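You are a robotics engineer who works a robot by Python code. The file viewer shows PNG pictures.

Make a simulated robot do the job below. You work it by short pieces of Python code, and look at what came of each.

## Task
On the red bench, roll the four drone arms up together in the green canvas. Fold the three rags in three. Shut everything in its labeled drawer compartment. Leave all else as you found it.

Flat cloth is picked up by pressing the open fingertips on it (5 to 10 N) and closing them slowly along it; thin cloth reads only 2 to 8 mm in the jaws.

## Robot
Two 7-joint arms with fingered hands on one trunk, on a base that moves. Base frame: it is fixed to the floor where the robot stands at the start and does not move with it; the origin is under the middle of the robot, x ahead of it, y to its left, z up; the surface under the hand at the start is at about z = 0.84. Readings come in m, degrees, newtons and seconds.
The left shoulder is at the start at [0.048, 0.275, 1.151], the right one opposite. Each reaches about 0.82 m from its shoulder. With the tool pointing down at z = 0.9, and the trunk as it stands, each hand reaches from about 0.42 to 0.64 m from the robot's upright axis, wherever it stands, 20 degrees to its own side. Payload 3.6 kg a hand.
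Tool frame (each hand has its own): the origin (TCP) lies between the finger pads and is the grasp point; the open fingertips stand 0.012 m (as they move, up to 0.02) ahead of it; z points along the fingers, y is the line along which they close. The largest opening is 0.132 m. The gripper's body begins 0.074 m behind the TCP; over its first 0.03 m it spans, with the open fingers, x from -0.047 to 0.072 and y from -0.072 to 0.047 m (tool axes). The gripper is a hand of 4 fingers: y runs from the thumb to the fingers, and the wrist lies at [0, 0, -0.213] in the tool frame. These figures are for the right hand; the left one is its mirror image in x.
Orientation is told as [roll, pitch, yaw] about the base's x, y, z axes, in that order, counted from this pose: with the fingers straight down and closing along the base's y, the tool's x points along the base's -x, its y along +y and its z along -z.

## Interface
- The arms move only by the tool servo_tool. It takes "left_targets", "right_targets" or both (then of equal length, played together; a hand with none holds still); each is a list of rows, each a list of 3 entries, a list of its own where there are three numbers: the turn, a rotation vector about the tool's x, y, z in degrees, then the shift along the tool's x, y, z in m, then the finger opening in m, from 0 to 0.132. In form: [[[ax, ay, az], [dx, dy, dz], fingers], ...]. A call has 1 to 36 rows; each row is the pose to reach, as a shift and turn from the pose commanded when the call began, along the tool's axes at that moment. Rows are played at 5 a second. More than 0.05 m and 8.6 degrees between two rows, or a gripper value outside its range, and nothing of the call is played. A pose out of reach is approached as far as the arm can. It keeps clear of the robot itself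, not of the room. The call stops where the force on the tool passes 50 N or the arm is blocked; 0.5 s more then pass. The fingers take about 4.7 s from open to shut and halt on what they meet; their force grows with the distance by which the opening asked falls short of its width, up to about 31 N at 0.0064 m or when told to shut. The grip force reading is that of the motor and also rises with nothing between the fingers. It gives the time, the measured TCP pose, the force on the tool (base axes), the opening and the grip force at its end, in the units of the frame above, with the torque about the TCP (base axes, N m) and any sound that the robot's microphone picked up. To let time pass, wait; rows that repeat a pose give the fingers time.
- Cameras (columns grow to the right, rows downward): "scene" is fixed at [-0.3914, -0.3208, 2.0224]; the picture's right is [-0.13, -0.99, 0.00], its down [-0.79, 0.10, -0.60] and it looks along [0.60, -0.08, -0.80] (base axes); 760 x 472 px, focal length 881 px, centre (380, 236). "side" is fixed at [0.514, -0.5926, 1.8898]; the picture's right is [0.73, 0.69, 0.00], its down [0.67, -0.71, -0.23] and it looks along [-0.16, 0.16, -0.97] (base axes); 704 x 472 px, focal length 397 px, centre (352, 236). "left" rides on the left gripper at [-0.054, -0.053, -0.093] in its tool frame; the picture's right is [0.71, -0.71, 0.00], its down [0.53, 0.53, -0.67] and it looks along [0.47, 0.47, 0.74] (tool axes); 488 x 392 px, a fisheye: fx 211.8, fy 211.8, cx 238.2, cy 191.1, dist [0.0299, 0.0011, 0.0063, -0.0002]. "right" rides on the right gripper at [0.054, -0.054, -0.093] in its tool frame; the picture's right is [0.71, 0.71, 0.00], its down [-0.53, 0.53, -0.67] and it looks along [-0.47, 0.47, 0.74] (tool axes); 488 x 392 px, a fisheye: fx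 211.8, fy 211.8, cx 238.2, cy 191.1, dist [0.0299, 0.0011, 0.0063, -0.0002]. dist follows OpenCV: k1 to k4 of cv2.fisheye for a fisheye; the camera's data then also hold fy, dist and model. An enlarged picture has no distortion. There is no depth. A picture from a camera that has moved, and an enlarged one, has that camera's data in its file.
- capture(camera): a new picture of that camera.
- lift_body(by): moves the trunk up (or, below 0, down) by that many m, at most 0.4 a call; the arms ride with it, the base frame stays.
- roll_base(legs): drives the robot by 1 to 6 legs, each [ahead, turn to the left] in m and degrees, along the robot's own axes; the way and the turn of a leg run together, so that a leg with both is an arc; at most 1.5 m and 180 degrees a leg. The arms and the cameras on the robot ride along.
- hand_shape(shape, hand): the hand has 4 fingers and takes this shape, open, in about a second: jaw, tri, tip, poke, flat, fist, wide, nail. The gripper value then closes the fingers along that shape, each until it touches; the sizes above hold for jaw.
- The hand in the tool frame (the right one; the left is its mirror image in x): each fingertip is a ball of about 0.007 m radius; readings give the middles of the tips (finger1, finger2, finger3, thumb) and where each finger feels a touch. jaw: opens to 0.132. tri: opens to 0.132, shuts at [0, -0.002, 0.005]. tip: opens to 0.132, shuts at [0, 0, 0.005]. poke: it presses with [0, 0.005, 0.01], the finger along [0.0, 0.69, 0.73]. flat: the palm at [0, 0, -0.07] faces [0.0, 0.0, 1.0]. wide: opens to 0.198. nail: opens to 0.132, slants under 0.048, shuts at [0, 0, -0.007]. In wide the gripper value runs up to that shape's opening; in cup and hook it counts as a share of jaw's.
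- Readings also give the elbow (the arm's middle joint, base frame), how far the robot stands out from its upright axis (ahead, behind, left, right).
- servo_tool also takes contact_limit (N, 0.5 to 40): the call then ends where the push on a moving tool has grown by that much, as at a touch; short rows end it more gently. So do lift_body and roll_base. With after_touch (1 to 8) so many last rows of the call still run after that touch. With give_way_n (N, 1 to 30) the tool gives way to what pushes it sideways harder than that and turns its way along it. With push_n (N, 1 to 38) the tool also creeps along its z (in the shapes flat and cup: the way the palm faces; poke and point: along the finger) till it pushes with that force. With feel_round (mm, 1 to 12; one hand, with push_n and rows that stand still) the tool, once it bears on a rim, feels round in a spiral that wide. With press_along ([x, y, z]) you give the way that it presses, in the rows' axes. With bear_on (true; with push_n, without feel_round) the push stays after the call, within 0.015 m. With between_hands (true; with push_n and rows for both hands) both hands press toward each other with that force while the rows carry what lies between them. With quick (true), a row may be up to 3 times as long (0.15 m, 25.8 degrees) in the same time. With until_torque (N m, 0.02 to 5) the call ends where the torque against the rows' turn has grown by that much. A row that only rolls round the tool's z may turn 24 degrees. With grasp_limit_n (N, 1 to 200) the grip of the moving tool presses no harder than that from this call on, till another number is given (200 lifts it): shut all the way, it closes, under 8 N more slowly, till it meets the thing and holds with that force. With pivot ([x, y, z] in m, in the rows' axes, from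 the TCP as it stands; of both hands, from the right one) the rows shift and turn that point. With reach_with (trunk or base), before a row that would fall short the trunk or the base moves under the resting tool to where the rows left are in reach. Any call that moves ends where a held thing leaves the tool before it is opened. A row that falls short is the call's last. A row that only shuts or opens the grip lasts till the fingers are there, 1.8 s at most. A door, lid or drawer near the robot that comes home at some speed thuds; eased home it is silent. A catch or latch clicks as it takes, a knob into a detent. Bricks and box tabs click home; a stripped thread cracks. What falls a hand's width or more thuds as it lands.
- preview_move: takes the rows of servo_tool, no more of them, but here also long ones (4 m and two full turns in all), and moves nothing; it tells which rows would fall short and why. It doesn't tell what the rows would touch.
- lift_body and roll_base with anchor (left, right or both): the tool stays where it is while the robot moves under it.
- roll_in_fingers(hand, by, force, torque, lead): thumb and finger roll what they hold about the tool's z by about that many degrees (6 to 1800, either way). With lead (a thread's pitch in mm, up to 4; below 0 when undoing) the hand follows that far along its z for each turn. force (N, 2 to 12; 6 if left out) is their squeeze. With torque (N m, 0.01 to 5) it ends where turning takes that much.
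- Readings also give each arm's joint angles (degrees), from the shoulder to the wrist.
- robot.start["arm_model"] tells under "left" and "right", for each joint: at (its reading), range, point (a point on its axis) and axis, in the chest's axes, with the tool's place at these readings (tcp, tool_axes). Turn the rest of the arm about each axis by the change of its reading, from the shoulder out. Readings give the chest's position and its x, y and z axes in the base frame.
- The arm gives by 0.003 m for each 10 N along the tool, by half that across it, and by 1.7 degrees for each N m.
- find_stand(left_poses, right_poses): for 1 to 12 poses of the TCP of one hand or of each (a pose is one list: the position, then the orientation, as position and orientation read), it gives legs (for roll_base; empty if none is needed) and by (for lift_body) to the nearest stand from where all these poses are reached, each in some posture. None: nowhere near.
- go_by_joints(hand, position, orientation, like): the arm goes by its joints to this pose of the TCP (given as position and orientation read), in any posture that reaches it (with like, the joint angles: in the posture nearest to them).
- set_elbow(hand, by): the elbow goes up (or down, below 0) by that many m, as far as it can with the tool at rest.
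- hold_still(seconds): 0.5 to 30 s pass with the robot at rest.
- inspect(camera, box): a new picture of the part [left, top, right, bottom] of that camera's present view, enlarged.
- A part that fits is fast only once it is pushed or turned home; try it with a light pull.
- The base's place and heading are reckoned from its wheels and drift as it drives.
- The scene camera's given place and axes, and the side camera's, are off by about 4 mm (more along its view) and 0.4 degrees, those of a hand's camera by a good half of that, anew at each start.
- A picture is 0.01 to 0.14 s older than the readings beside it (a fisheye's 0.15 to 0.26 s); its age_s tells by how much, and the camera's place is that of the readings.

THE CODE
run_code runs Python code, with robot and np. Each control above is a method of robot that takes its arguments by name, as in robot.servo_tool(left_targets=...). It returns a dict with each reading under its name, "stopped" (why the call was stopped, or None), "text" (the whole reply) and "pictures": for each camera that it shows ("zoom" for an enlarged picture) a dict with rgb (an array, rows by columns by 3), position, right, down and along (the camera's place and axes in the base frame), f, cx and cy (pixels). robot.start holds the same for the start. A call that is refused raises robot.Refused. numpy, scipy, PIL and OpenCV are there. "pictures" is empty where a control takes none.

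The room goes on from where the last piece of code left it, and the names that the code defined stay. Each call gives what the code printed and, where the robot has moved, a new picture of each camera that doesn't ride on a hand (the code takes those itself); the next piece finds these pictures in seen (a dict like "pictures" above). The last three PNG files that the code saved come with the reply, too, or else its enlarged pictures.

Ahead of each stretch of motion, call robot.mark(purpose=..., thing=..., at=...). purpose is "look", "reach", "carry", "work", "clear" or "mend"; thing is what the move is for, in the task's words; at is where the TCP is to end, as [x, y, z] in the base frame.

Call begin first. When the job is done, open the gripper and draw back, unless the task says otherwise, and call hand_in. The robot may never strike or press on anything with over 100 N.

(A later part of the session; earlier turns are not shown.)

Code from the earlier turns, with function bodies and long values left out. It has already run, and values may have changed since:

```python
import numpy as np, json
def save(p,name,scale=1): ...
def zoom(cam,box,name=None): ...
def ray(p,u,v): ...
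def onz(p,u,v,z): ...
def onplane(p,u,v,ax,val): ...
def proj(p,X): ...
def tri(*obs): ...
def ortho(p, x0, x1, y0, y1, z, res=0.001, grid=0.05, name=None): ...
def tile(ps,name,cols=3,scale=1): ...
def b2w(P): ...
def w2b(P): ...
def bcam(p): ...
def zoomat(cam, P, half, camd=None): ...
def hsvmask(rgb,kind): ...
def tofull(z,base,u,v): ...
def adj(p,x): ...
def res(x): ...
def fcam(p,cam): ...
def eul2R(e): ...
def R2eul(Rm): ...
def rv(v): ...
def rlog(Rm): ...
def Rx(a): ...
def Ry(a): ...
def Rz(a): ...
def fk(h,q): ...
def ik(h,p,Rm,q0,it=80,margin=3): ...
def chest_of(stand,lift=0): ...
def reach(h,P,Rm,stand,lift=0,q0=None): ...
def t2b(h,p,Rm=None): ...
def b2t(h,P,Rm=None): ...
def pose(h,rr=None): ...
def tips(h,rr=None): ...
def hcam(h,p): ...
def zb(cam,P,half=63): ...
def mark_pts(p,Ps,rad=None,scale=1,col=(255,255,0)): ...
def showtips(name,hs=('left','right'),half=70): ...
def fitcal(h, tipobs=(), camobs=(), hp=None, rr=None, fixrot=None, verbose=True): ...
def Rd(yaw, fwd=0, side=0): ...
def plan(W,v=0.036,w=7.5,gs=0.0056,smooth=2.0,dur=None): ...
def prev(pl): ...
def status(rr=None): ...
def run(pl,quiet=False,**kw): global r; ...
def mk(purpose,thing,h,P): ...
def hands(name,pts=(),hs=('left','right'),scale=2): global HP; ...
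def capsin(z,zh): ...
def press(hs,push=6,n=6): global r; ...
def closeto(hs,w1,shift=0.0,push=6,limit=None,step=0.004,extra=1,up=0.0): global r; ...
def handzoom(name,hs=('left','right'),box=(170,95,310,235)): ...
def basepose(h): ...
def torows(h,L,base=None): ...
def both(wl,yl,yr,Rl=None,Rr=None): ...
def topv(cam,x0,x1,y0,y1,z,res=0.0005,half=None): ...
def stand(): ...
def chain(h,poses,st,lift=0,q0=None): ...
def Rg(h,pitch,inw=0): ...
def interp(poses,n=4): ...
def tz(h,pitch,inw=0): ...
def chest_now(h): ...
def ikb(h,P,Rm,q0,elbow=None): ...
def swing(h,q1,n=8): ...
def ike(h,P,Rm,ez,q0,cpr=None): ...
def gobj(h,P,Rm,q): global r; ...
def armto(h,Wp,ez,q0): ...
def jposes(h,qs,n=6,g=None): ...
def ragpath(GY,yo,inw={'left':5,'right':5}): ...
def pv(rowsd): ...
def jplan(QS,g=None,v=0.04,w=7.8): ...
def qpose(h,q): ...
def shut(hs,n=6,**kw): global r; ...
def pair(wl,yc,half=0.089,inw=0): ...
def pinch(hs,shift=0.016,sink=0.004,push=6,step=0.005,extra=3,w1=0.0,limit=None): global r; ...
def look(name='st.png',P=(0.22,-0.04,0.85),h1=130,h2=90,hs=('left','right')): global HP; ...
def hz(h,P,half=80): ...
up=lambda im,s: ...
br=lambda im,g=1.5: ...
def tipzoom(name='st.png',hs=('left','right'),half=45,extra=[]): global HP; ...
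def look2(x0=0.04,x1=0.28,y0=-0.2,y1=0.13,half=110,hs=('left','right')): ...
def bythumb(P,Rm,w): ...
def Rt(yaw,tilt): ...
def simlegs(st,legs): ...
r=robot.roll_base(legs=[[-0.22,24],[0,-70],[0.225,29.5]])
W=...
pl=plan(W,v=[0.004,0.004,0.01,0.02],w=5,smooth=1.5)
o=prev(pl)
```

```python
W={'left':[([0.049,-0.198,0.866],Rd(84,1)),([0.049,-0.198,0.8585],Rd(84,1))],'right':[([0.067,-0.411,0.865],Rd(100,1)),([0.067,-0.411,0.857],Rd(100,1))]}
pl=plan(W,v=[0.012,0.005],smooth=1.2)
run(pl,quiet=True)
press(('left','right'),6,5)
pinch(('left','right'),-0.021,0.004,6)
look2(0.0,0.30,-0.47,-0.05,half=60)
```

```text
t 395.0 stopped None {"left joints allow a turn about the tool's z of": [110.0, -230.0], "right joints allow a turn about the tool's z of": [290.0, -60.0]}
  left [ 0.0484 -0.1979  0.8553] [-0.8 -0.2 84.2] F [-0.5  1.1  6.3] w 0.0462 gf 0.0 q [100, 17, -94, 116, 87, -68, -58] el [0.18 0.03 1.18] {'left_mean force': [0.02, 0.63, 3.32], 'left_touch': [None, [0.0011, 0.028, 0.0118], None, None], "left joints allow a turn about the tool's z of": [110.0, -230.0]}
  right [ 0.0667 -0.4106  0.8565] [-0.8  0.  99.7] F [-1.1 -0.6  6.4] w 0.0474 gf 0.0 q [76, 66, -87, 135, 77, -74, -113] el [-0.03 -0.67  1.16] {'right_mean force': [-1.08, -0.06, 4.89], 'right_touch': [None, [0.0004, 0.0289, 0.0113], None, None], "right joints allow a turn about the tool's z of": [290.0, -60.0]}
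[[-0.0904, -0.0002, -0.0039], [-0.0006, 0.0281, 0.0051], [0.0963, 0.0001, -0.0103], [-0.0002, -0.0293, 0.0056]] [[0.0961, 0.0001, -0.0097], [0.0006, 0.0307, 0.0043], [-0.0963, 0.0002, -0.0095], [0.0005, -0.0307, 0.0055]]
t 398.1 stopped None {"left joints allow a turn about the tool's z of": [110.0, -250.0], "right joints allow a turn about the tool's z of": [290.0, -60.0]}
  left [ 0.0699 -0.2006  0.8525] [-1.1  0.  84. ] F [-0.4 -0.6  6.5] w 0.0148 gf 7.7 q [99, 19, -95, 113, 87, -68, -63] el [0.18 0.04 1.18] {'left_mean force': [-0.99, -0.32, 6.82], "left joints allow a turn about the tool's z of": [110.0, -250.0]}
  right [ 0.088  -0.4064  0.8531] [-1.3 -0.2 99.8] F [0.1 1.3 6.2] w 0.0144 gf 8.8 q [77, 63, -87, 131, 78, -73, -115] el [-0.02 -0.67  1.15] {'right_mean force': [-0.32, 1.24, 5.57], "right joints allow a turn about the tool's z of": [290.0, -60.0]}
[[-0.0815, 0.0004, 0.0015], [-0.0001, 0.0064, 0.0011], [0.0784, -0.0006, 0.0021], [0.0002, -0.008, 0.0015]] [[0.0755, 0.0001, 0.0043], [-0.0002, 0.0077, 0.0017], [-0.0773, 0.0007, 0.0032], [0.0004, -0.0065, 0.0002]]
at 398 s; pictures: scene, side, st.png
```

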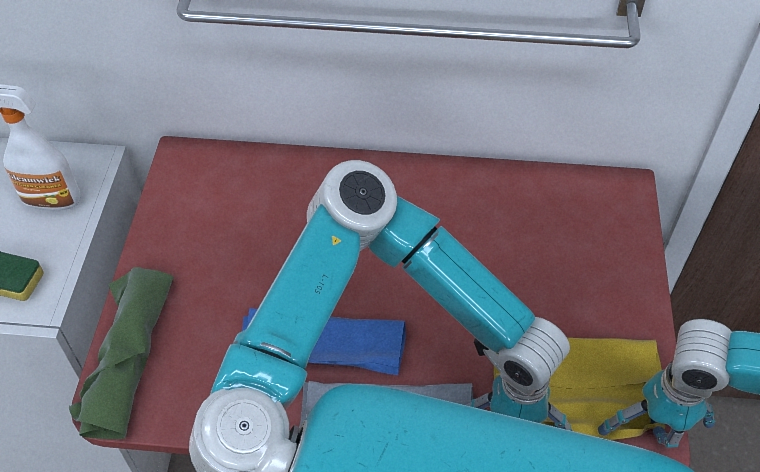

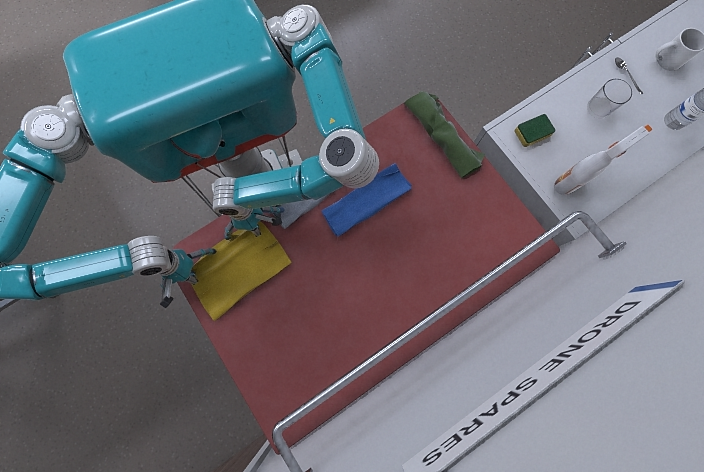

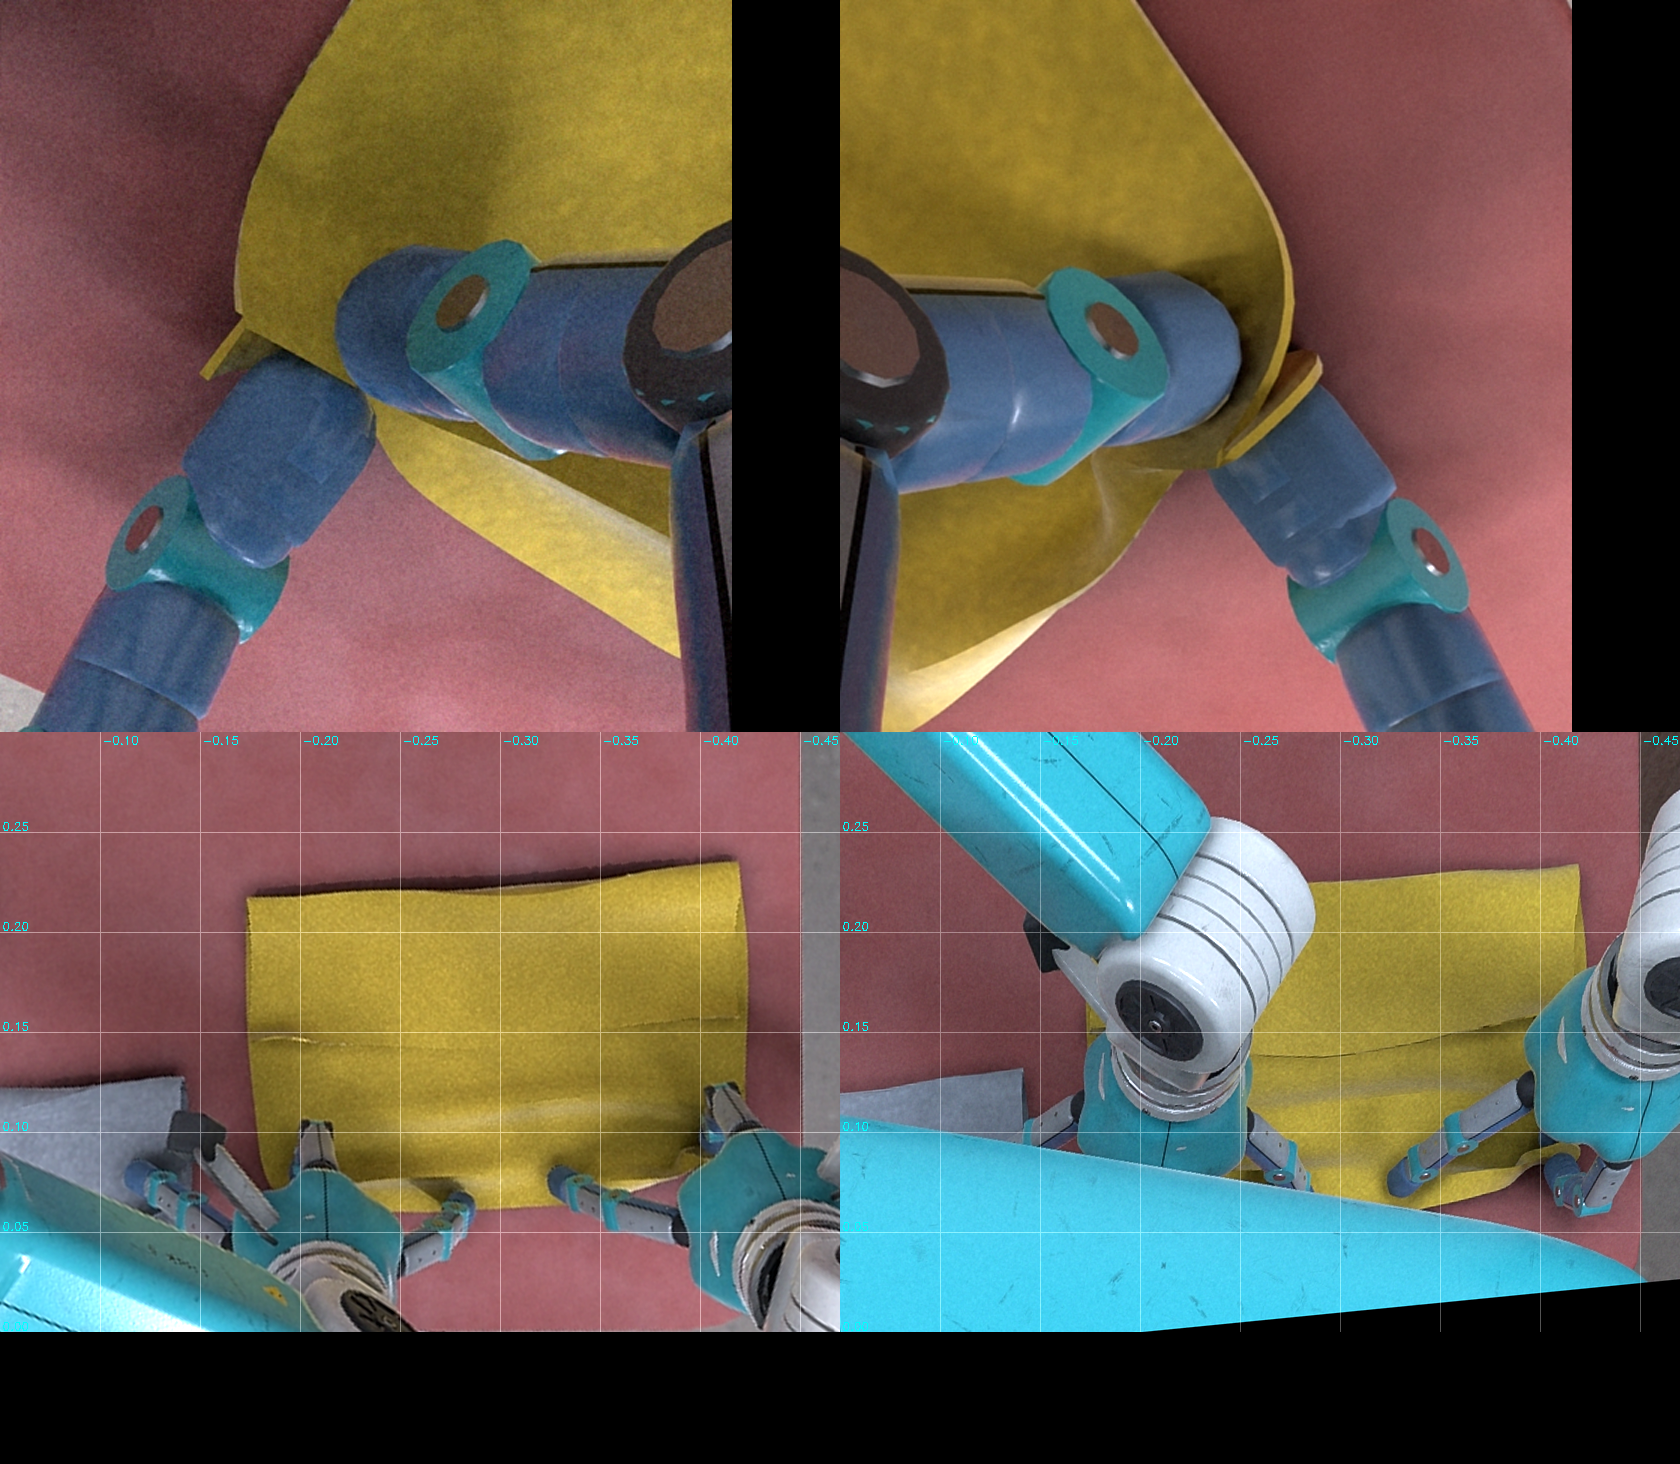

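```python
W={'left':[([0.073,-0.199,0.872],Rd(85,-3)),([0.100,-0.195,0.899],Rd(87,-12)),([0.145,-0.191,0.899],Rd(89,-28)),([0.184,-0.187,0.876],Rd(91,-44))],
   'right':[([0.091,-0.407,0.872],Rd(99,-3)),([0.118,-0.407,0.898],Rd(98,-12)),([0.162,-0.406,0.898],Rd(97,-26)),([0.200,-0.406,0.876],Rd(96,-40))]}
pl=plan(W,v=0.013,w=5); o=prev(pl)
if 'every row is in reach' in o['text']:
    mk('work','yellow rag','right',[0.2,-0.406,0.876]); run(pl); look2(0.05,0.30,-0.47,-0.1,half=110)
```

```text
14 rows: every row is in reach
left fingertips at the last pose, as now bent (base frame): [[0.254, -0.522, 0.876], [0.233, -0.6, 0.879], [0.22, -0.677, 0.874], [0.242, -0.602, 0.869]]
right fingertips at the last pose, as now bent (base frame): [[0.187, -0.894, 0.861], [0.194, -0.82, 0.871], [0.211, -0.743, 0.871], [0.206, -0.821, 0.863]]
t 401.4 stopped None {"left joints allow a turn about the tool's z of": [60.0, -300.0], "right joints allow a turn about the tool's z of": [340.0, -20.0]}
  left [ 0.1844 -0.1862  0.8753] [44.2 -0.6 90.7] F [ 0.5 -0.1  2.2] w 0.0096 gf 8.2 q [83, 17, -83, 56, 128, -97, -117] el [0.19 0.05 1.1 ] {"left joints allow a turn about the tool's z of": [60.0, -300.0]}
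  right [ 0.2001 -0.4058  0.8747] [40.1 -3.4 94.8] F [0.  1.6 0.1] w 0.0089 gf 8.1 q [82, 30, -87, 56, 115, -109, -154] el [ 0.08 -0.52  1.12] {"right joints allow a turn about the tool's z of": [340.0, -20.0]}
at 402 s; pictures: scene, side, st.png
```

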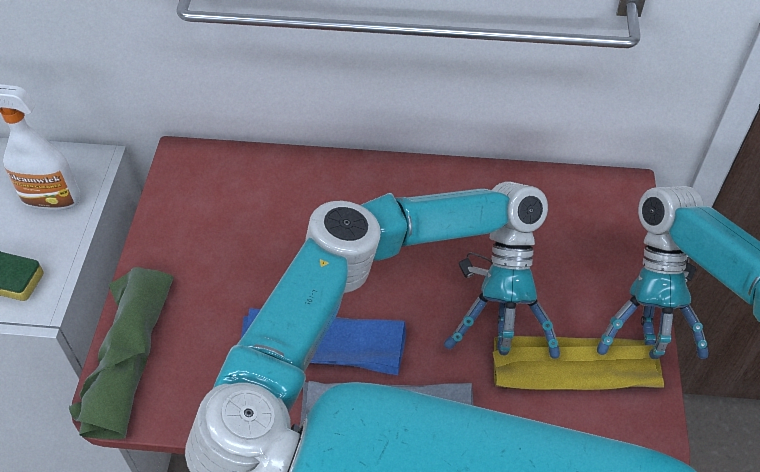

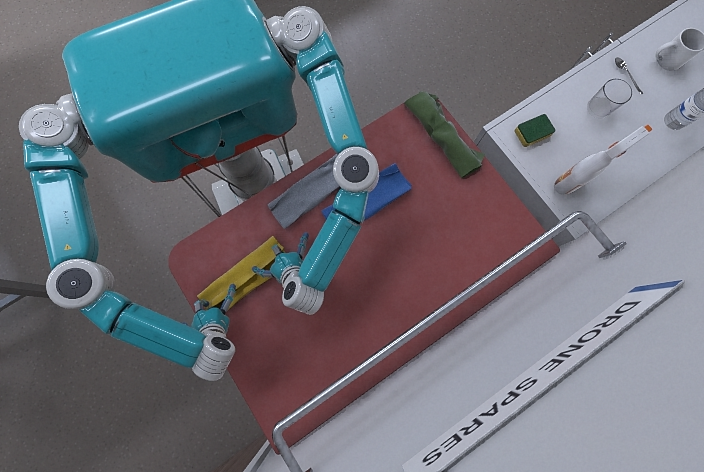

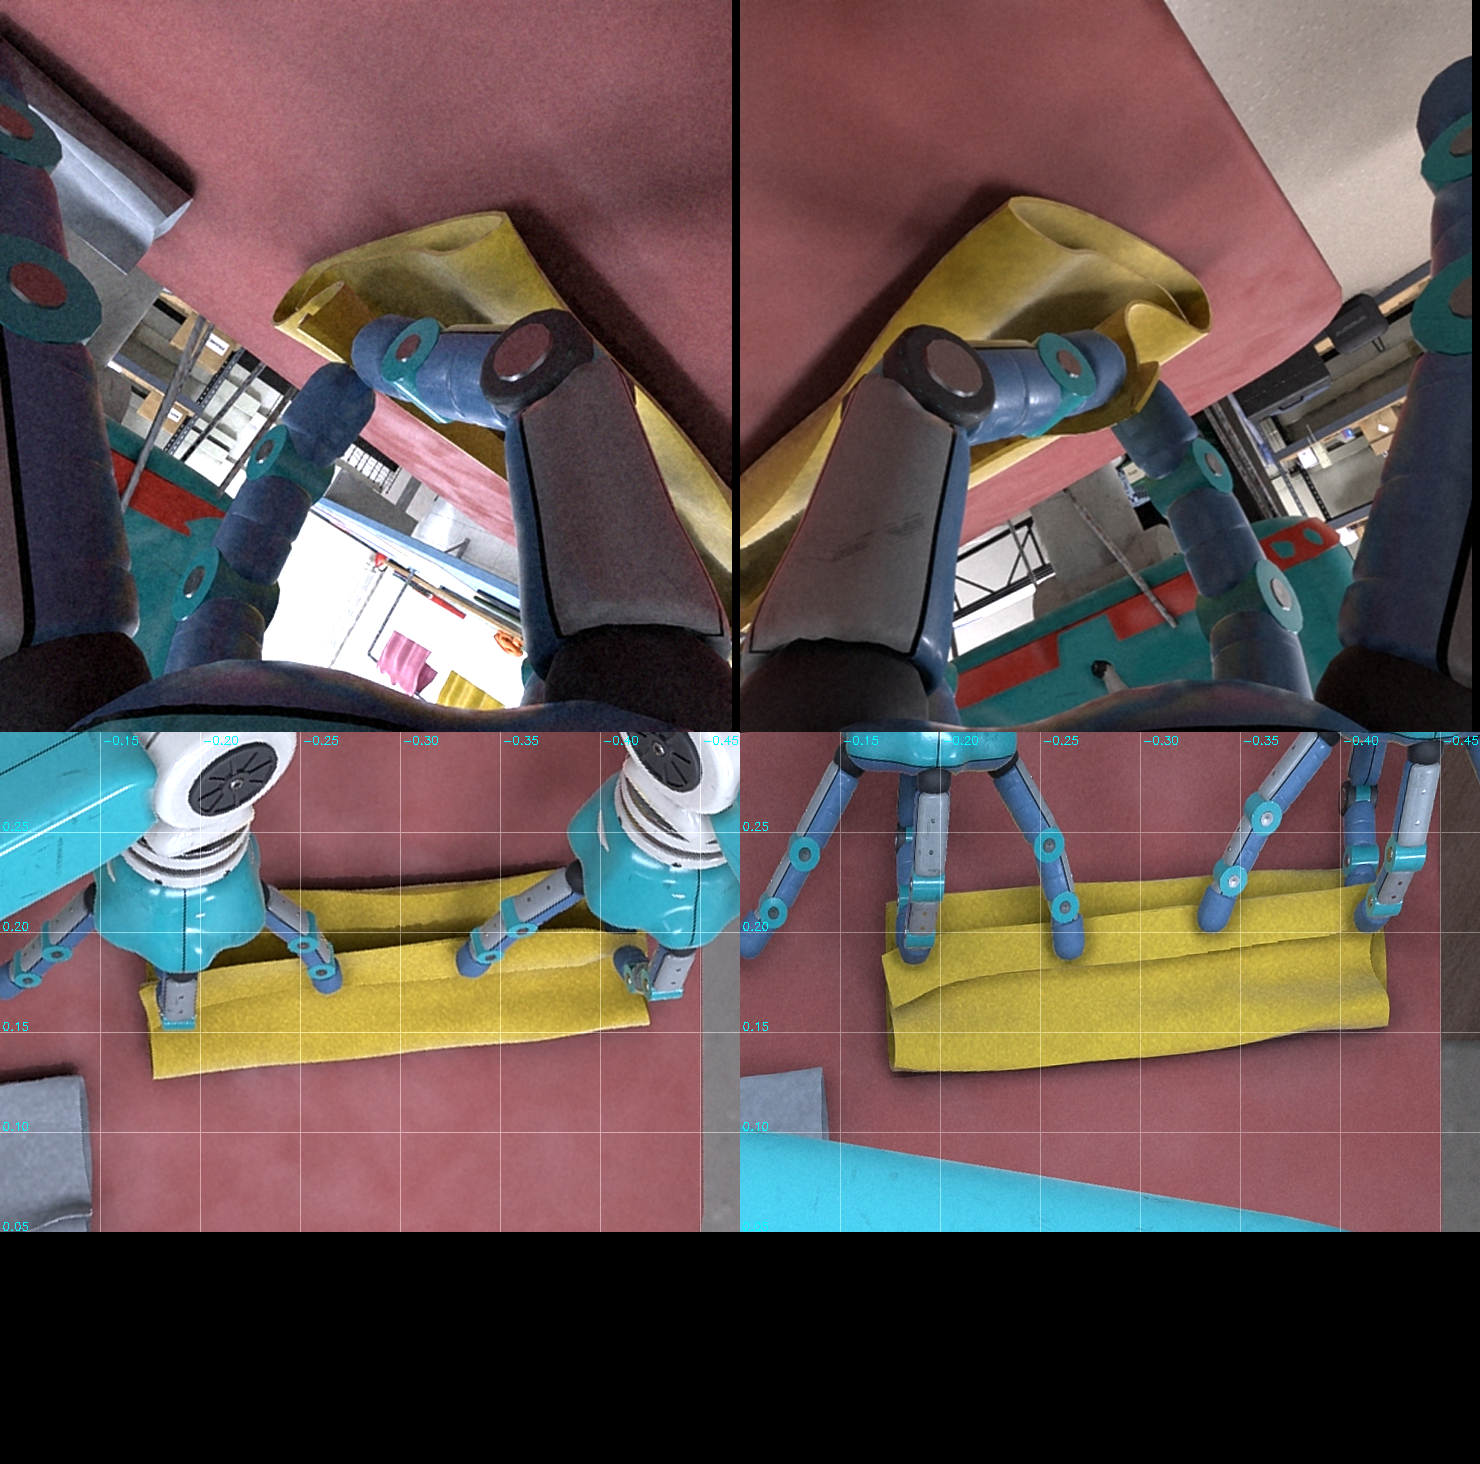

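```python
W={'left':[([0.186,-0.187,0.873],Rd(91,-44),0.004),([0.194,-0.187,0.877],Rd(91,-40),0.028),([0.222,-0.186,0.897],Rd(93,-24),0.034),([0.215,-0.18,0.925],Rd(100,-8),0.04)],
   'right':[([0.199,-0.405,0.872],Rd(96,-40),0.004),([0.207,-0.406,0.876],Rd(96,-36),0.028),([0.236,-0.408,0.896],Rd(95,-21),0.034),([0.23,-0.41,0.925],Rd(88,-6),0.04)]}
pl=plan(W,v=[0.004,0.004,0.01,0.015],w=5,smooth=1.5); o=prev(pl)
if 'every row is in reach' in o['text']:
    mk('clear','yellow rag','right',[0.23,-0.41,0.925]); run(pl); look2(0.05,0.30,-0.47,-0.1,half=130)
```

```text
14 rows: every row is in reach
left fingertips at the last pose, as now bent (base frame): [[0.273, -0.521, 0.926], [0.264, -0.602, 0.924], [0.264, -0.678, 0.92], [0.275, -0.603, 0.922]]
right fingertips at the last pose, as now bent (base frame): [[0.209, -0.904, 0.915], [0.222, -0.83, 0.916], [0.249, -0.759, 0.914], [0.236, -0.834, 0.915]]
t 404.7 stopped None {"left joints allow a turn about the tool's z of": [80.0, -290.0], "right joints allow a turn about the tool's z of": [330.0, -40.0]}
  left [ 0.2149 -0.1802  0.925 ] [  7.7  -1.3 100.2] F [0.3 0.3 0.5] w 0.0392 gf 0.0 q [98, 30, -88, 89, 108, -78, -86] el [0.19 0.1  1.2 ] {"left joints allow a turn about the tool's z of": [80.0, -290.0]}
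  right [ 0.2306 -0.4109  0.9248] [ 6.1  0.3 88. ] F [-0.5 -0.   0.2] w 0.0392 gf 0.0 q [89, 50, -83, 92, 101, -84, -130] el [ 0.04 -0.6   1.19] {"right joints allow a turn about the tool's z of": [330.0, -40.0]}
at 405 s; pictures: scene, side, st.png
```

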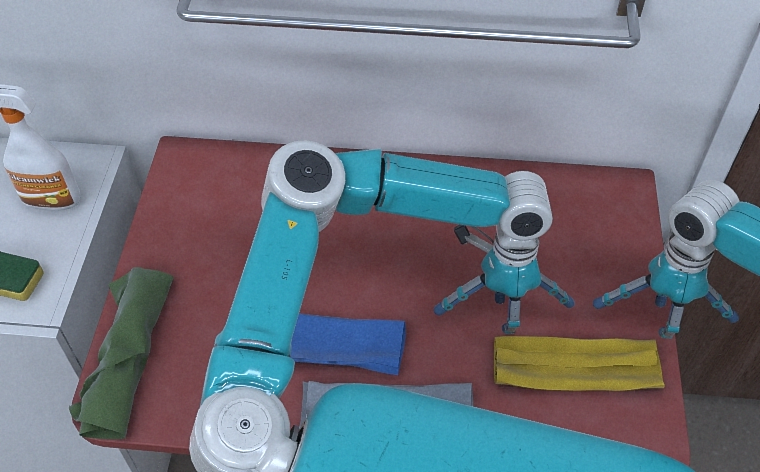

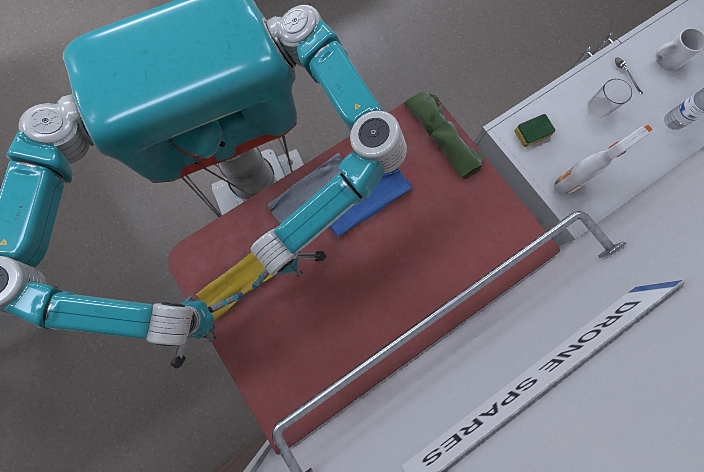

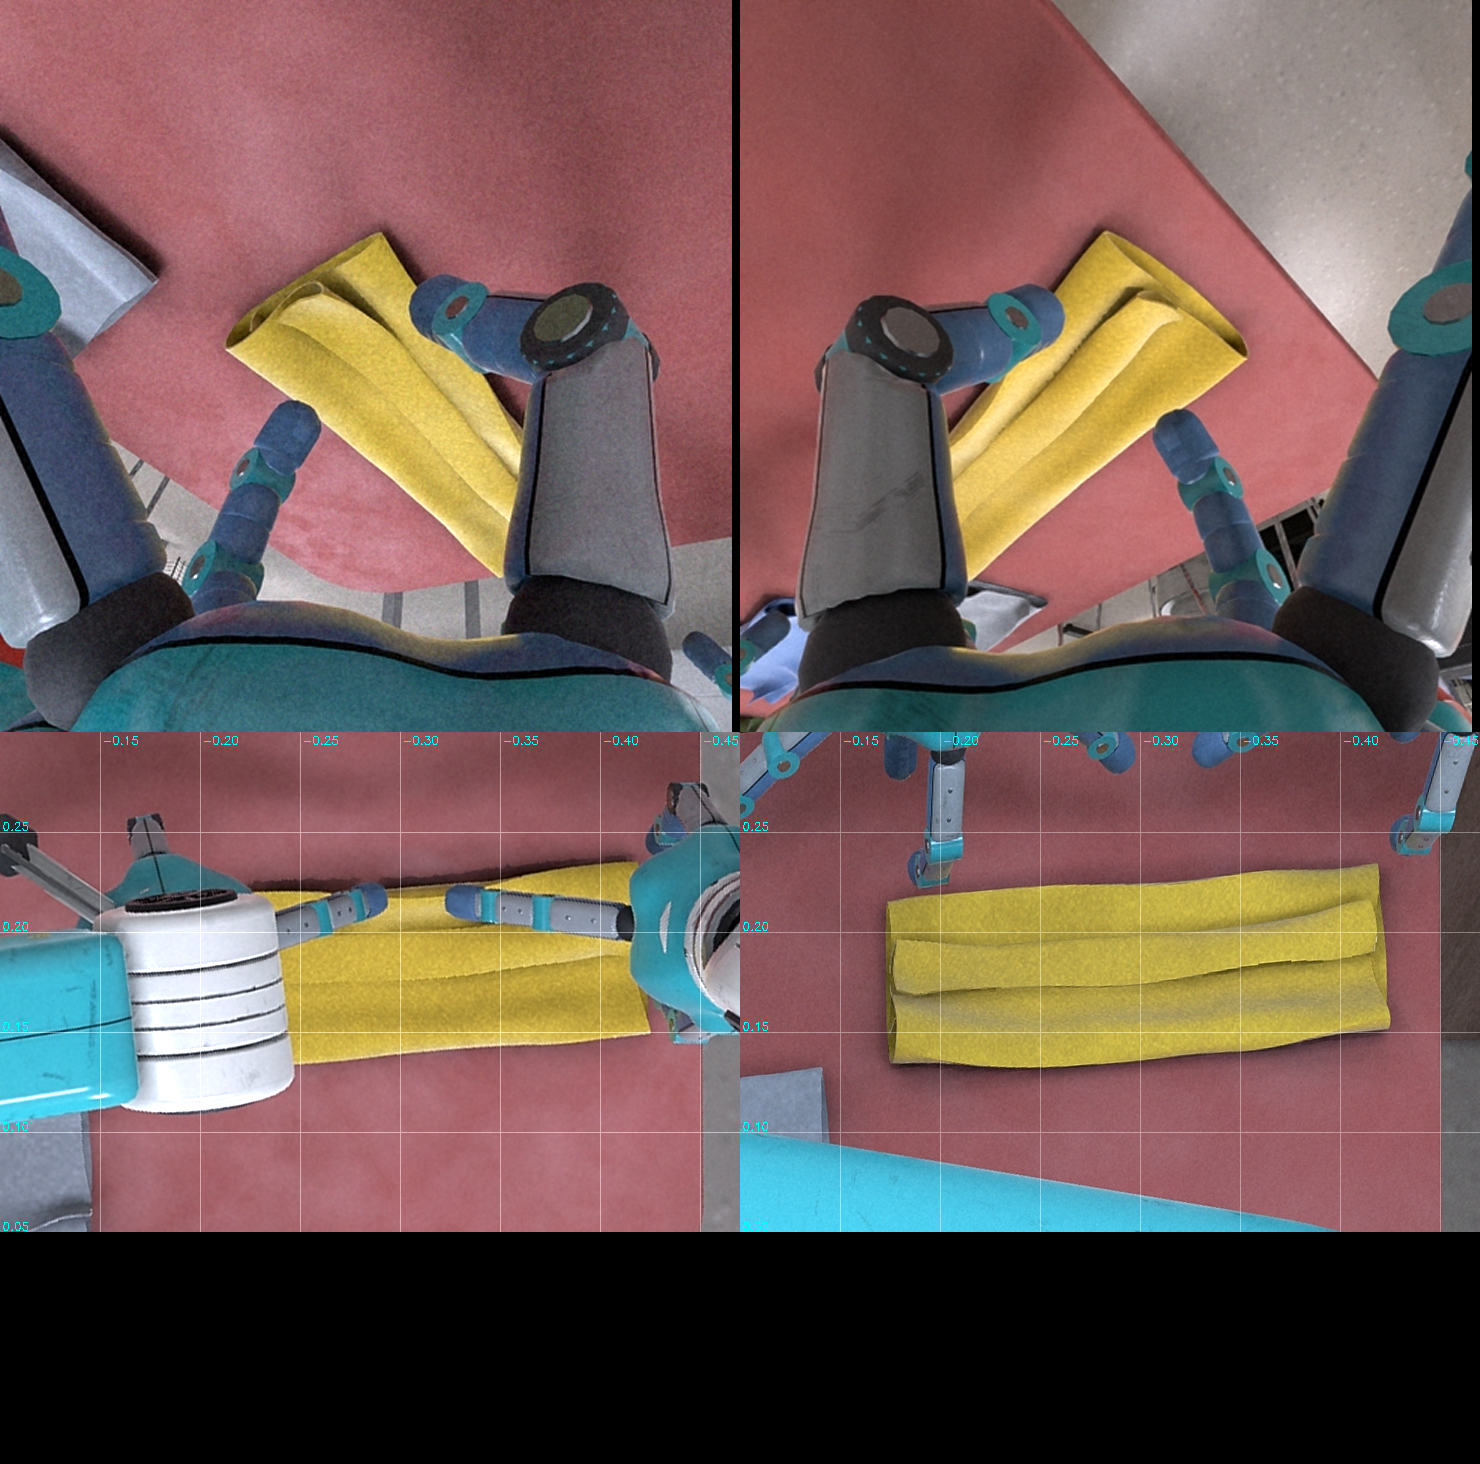

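```python
def byfinger(P,Rm,w): return np.array(P)-Rm@np.array([0,(w/2+0.007),0.005])
w=0.05; RL=Rt(100,22); RR=Rt(90,22); print((RL@[0,1,0]).round(2))
W={'left':[(byfinger([x,-0.195,z],RL,w),RL,w) for x,z in [(0.152,0.88),(0.156,0.8575),(0.19,0.857),(0.218,0.860),(0.228,0.868),(0.228,0.895)]],
   'right':[(byfinger([x,-0.400,z],RR,w),RR,w) for x,z in [(0.171,0.88),(0.175,0.8575),(0.209,0.857),(0.237,0.860),(0.247,0.868),(0.247,0.895)]]}
pl=plan(W,v=[0.025,0.01,0.008,0.008,0.01,0.015],smooth=1.2); o=prev(pl)
if 'every row is in reach' in o['text']:
    mk('work','yellow rag','right',W['right'][3][0]); run(pl); look2(0.05,0.30,-0.47,-0.1,half=130)
```

```text
[-0.91 -0.16 -0.37]
19 rows: every row is in reach
left fingertips at the last pose, as now bent (base frame): [[0.308, -0.524, 0.922], [0.283, -0.62, 0.898], [0.296, -0.717, 0.92], [0.333, -0.623, 0.918]]
right fingertips at the last pose, as now bent (base frame): [[0.249, -0.925, 0.914], [0.253, -0.826, 0.891], [0.294, -0.737, 0.914], [0.301, -0.838, 0.911]]
t 408.9 stopped None {"left joints allow a turn about the tool's z of": [100.0, -240.0], "right joints allow a turn about the tool's z of": [320.0, -60.0]}
  left [ 0.2551 -0.1904  0.9116] [-22.2  -0.2  99.8] F [-0.4 -0.5 -0.8] w 0.0492 gf 0.0 q [108, 24, -101, 97, 84, -71, -64] el [0.18 0.06 1.24] {"left joints allow a turn about the tool's z of": [100.0, -240.0]}
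  right [ 0.274  -0.3996  0.9123] [-22.   -0.2  89.9] F [-0.3  0.1 -0.2] w 0.0492 gf 0.1 q [86, 55, -86, 107, 71, -66, -114] el [ 0.02 -0.63  1.18] {"right joints allow a turn about the tool's z of": [320.0, -60.0]}
at 409 s; pictures: scene, side, st.png
```

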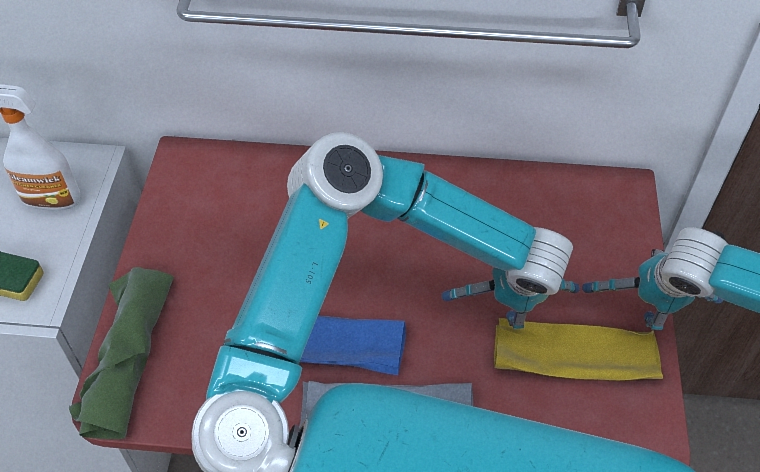

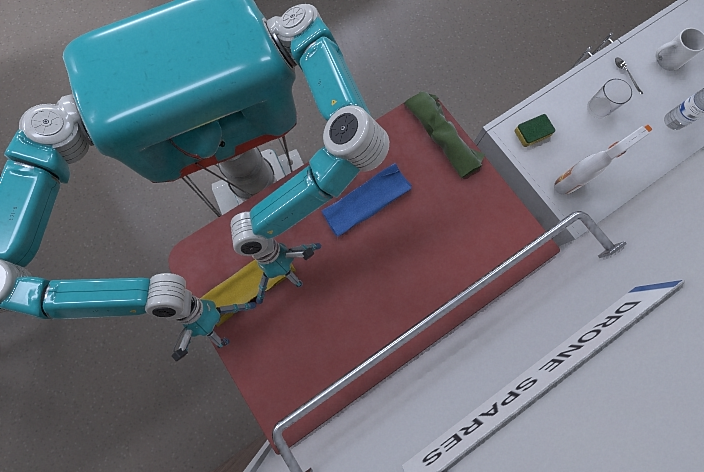

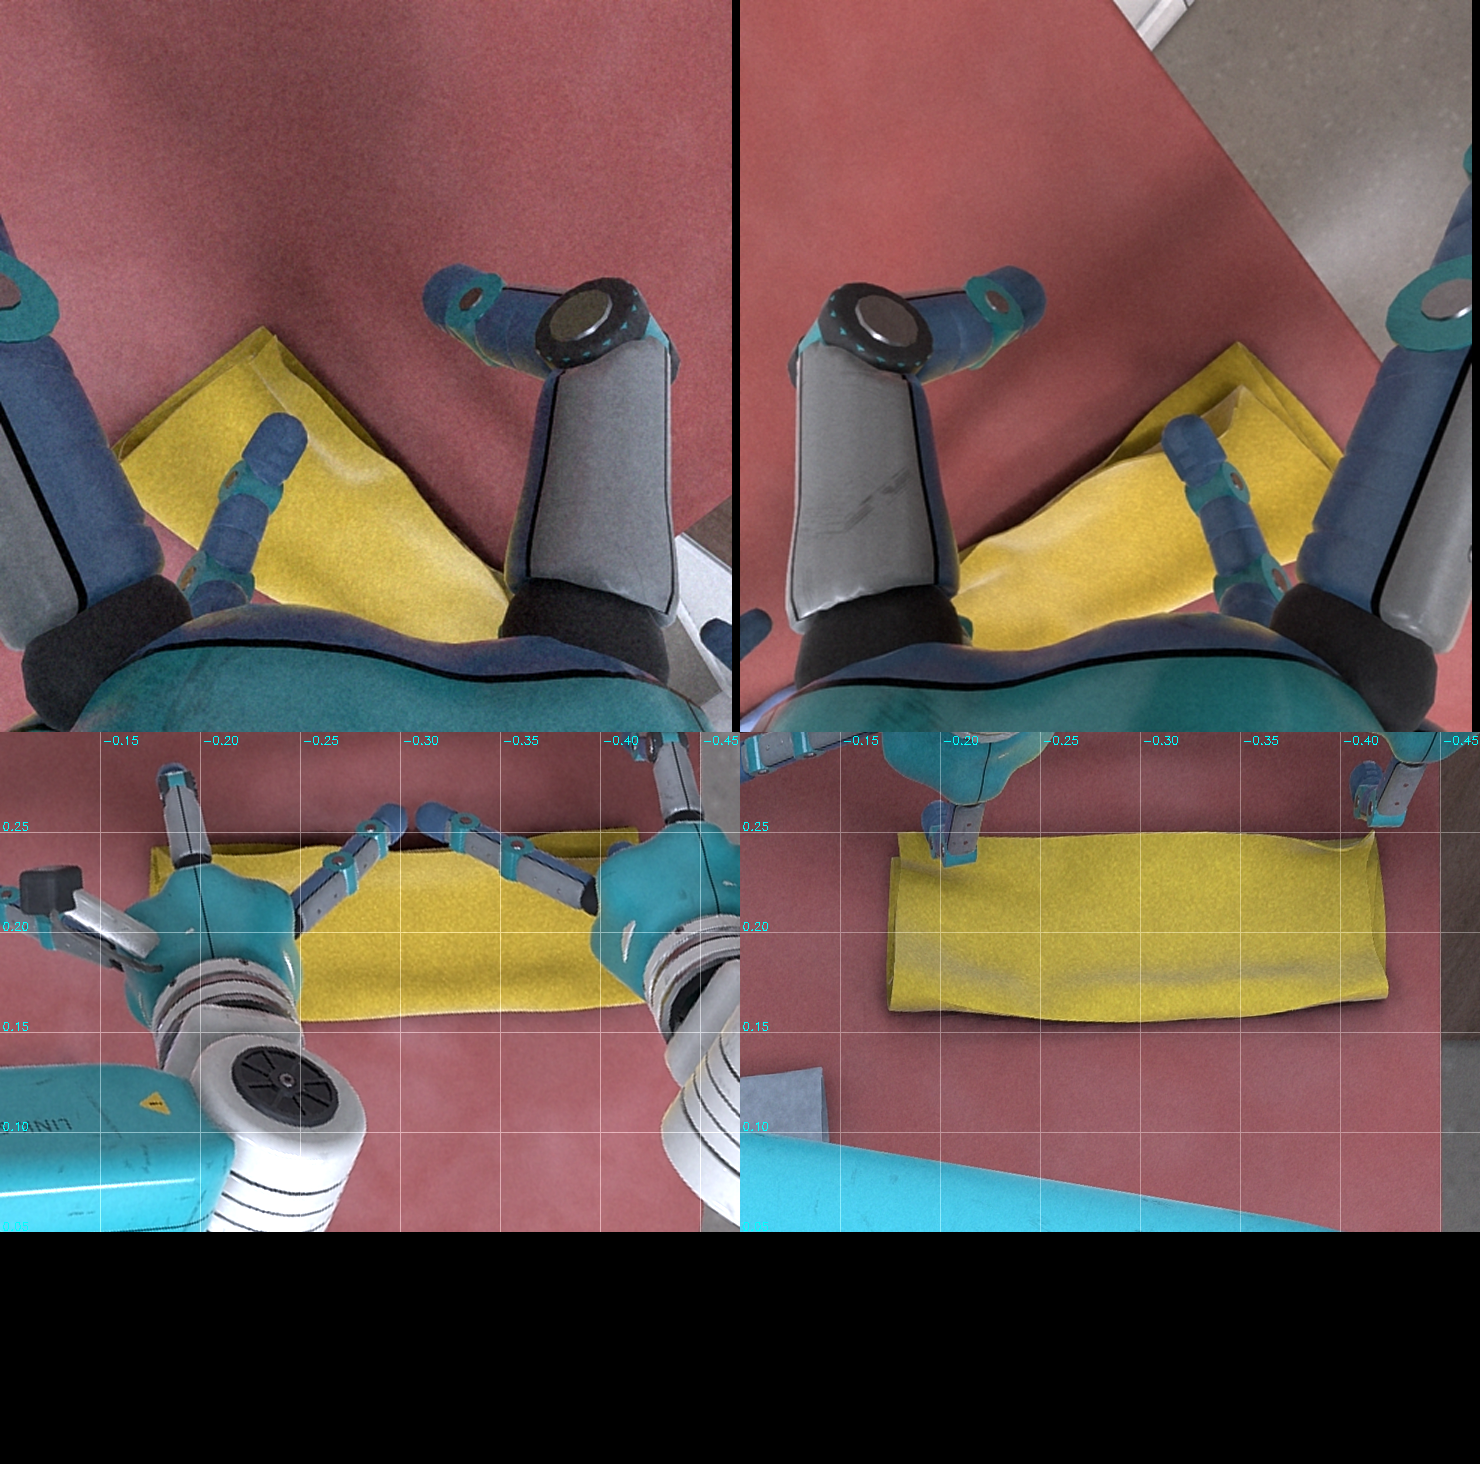

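```python
w=0.05; RL=Rt(80,-22); RR=Rt(90,-22)
W={'left':[(bythumb([0.266,-0.193,0.882],RL,w),RL,w),(bythumb([0.263,-0.195,0.8525],RL,w),RL,w),(bythumb([0.090,-0.195,0.8525],RL,w),RL,w),(bythumb([0.108,-0.195,0.89],RL,w),RL,w)],
   'right':[(bythumb([0.272,-0.403,0.882],RR,w),RR,w),(bythumb([0.268,-0.402,0.852],RR,w),RR,w),(bythumb([0.092,-0.402,0.852],RR,w),RR,w),(bythumb([0.11,-0.402,0.89],RR,w),RR,w)]}
pl=plan(W,v=[0.025,0.012,0.016,0.018],smooth=1.2); o=prev(pl)
if 'every row is in reach' in o['text']:
    mk('carry','yellow rag','right',W['right'][2][0]); run(pl); look2(-0.03,0.30,-0.47,-0.1,half=150)
```

```text
24 rows: every row is in reach
left fingertips at the last pose, as now bent (base frame): [[0.178, -0.493, 0.917], [0.107, -0.568, 0.915], [0.101, -0.67, 0.916], [0.162, -0.592, 0.891]]
right fingertips at the last pose, as now bent (base frame): [[0.069, -0.885, 0.909], [0.057, -0.783, 0.907], [0.113, -0.697, 0.908], [0.114, -0.796, 0.883]]
t 414.3 stopped None {"left joints allow a turn about the tool's z of": [80.0, -300.0], "right joints allow a turn about the tool's z of": [320.0, -50.0]}
  left [ 0.0805 -0.1907  0.9075] [22.1 -0.2 80.3] F [0.3 0.9 1.3] w 0.0492 gf 0.0 q [96, 25, -88, 100, 117, -75, -93] el [0.19 0.07 1.18] {"left joints allow a turn about the tool's z of": [80.0, -300.0]}
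  right [ 0.0819 -0.4026  0.906 ] [21.9 -0.3 90.1] F [-0.6 -0.1  0.4] w 0.05 gf 0.1 q [85, 58, -86, 115, 109, -85, -120] el [ 0.01 -0.64  1.18] {"right joints allow a turn about the tool's z of": [320.0, -50.0]}
at 414 s; pictures: scene, side, st.png
```

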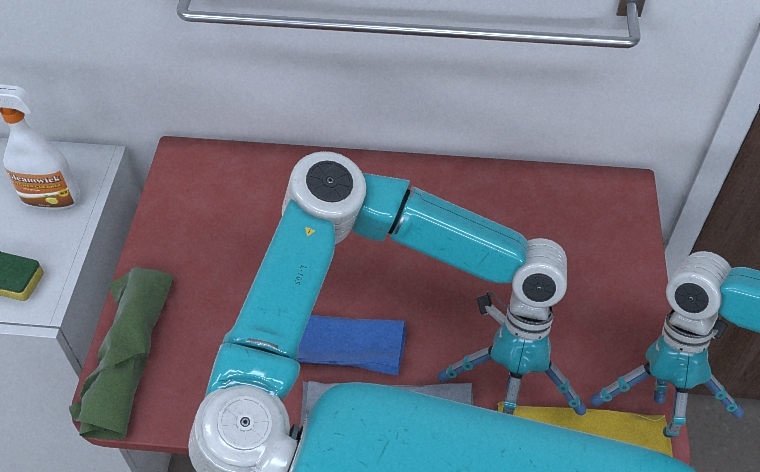

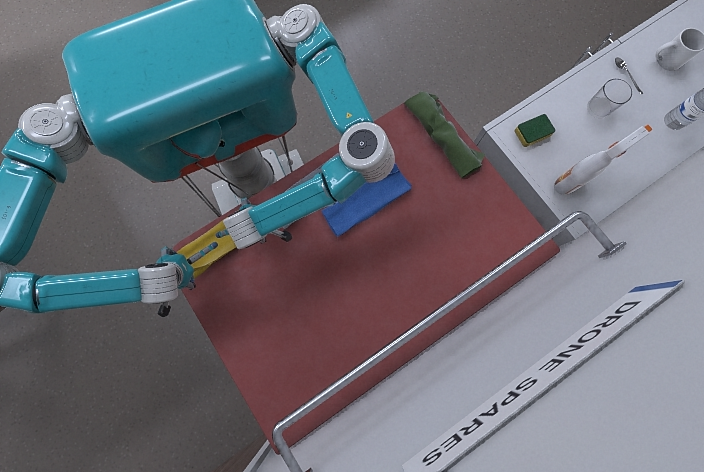

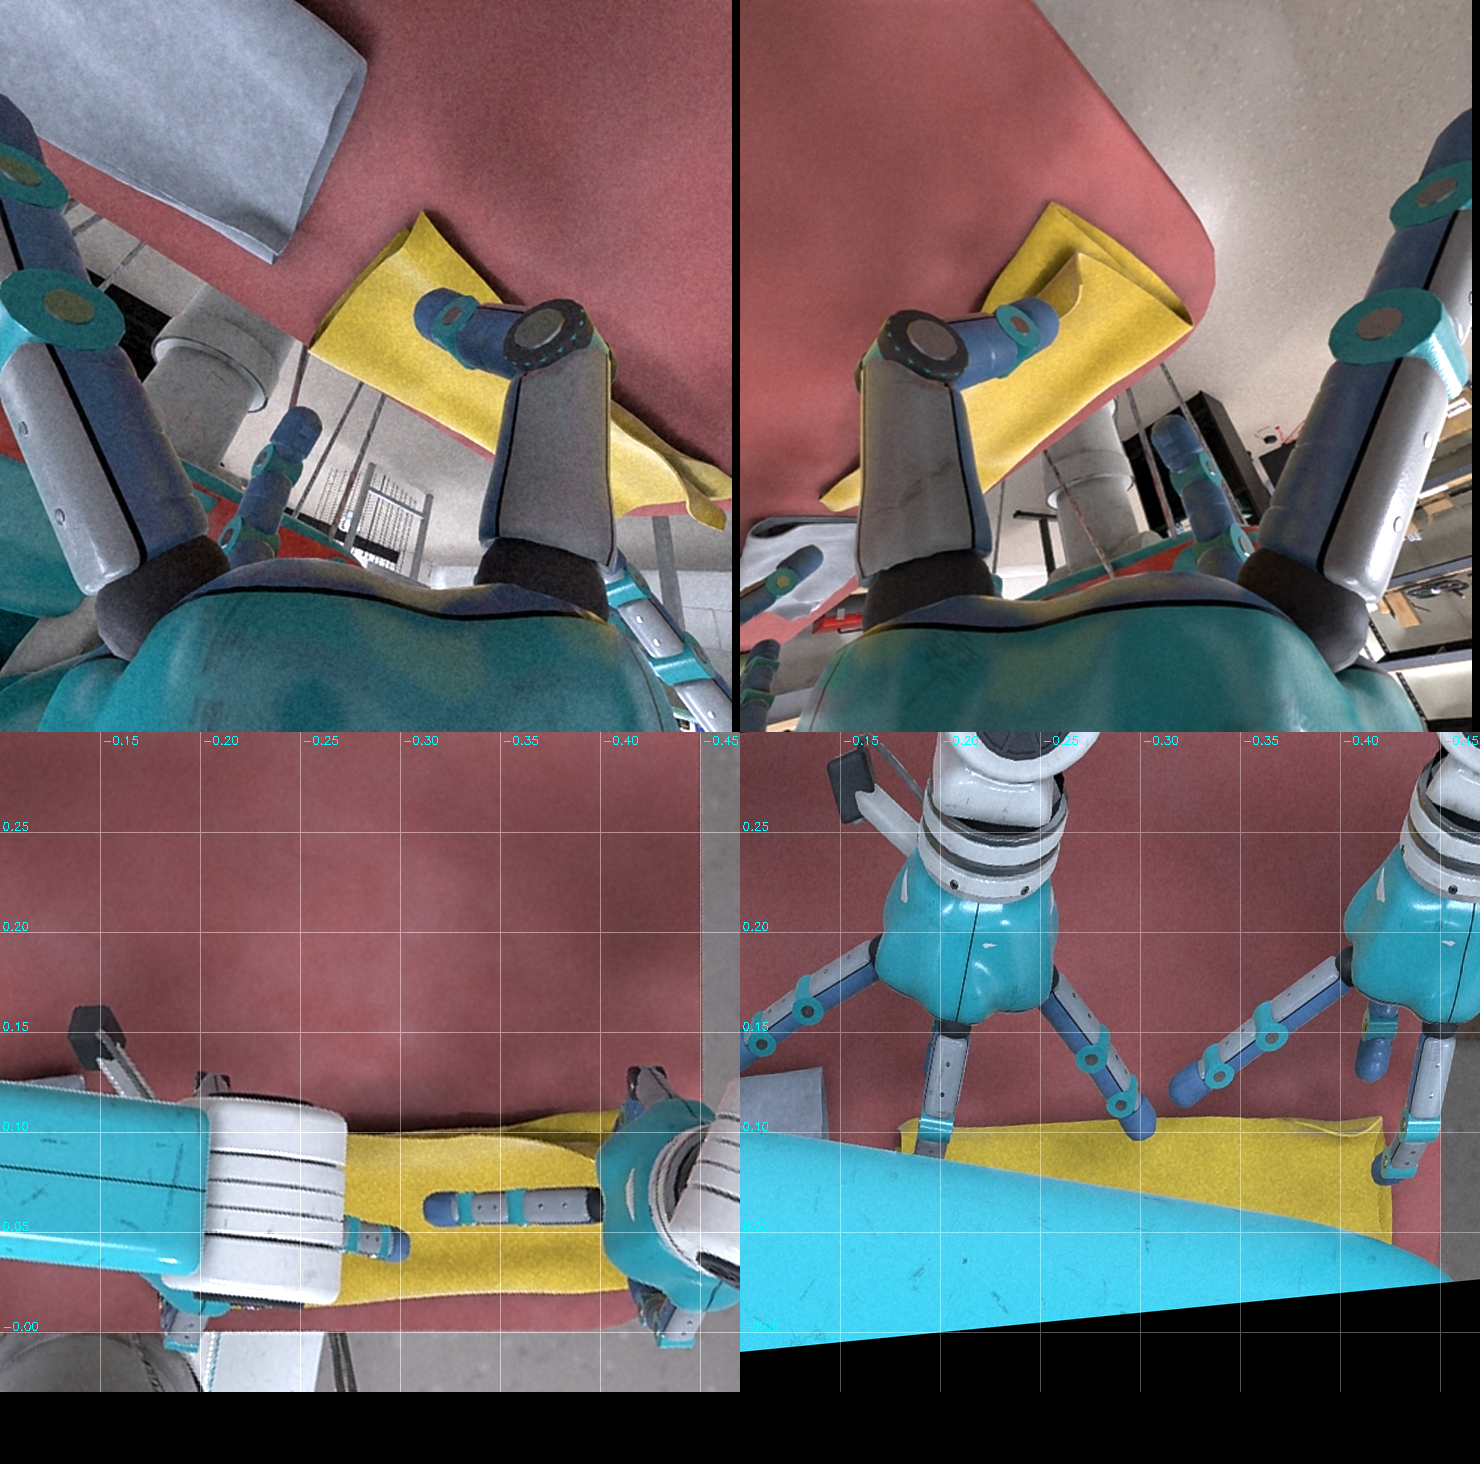

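```python
a=topv('side',-0.03,0.31,0.30,0.47,0.865,res=0.00035); b=topv('scene',-0.03,0.31,0.30,0.47,0.865,res=0.00035)
c=br(mark_pts(zb('side',[0.145,0.385,0.86],50),[]),1.8); d=br(mark_pts(zb('scene',[0.145,0.385,0.86],150),[]),1.6)
tile([br(a,1.8),br(b,1.6),c,d],'st.png',2)
print(r['trunk travel left (down, up)'],r['chest position'],r['chest axes'])
```

```text
[-0.407, 0.269] [-0.1264, -0.4674, 1.1317] [[0.9189, -0.3929, -0.0352], [0.3932, 0.9195, 0.0003], [0.0322, -0.0141, 0.9994]]
at 414 s; pictures: st.png
```

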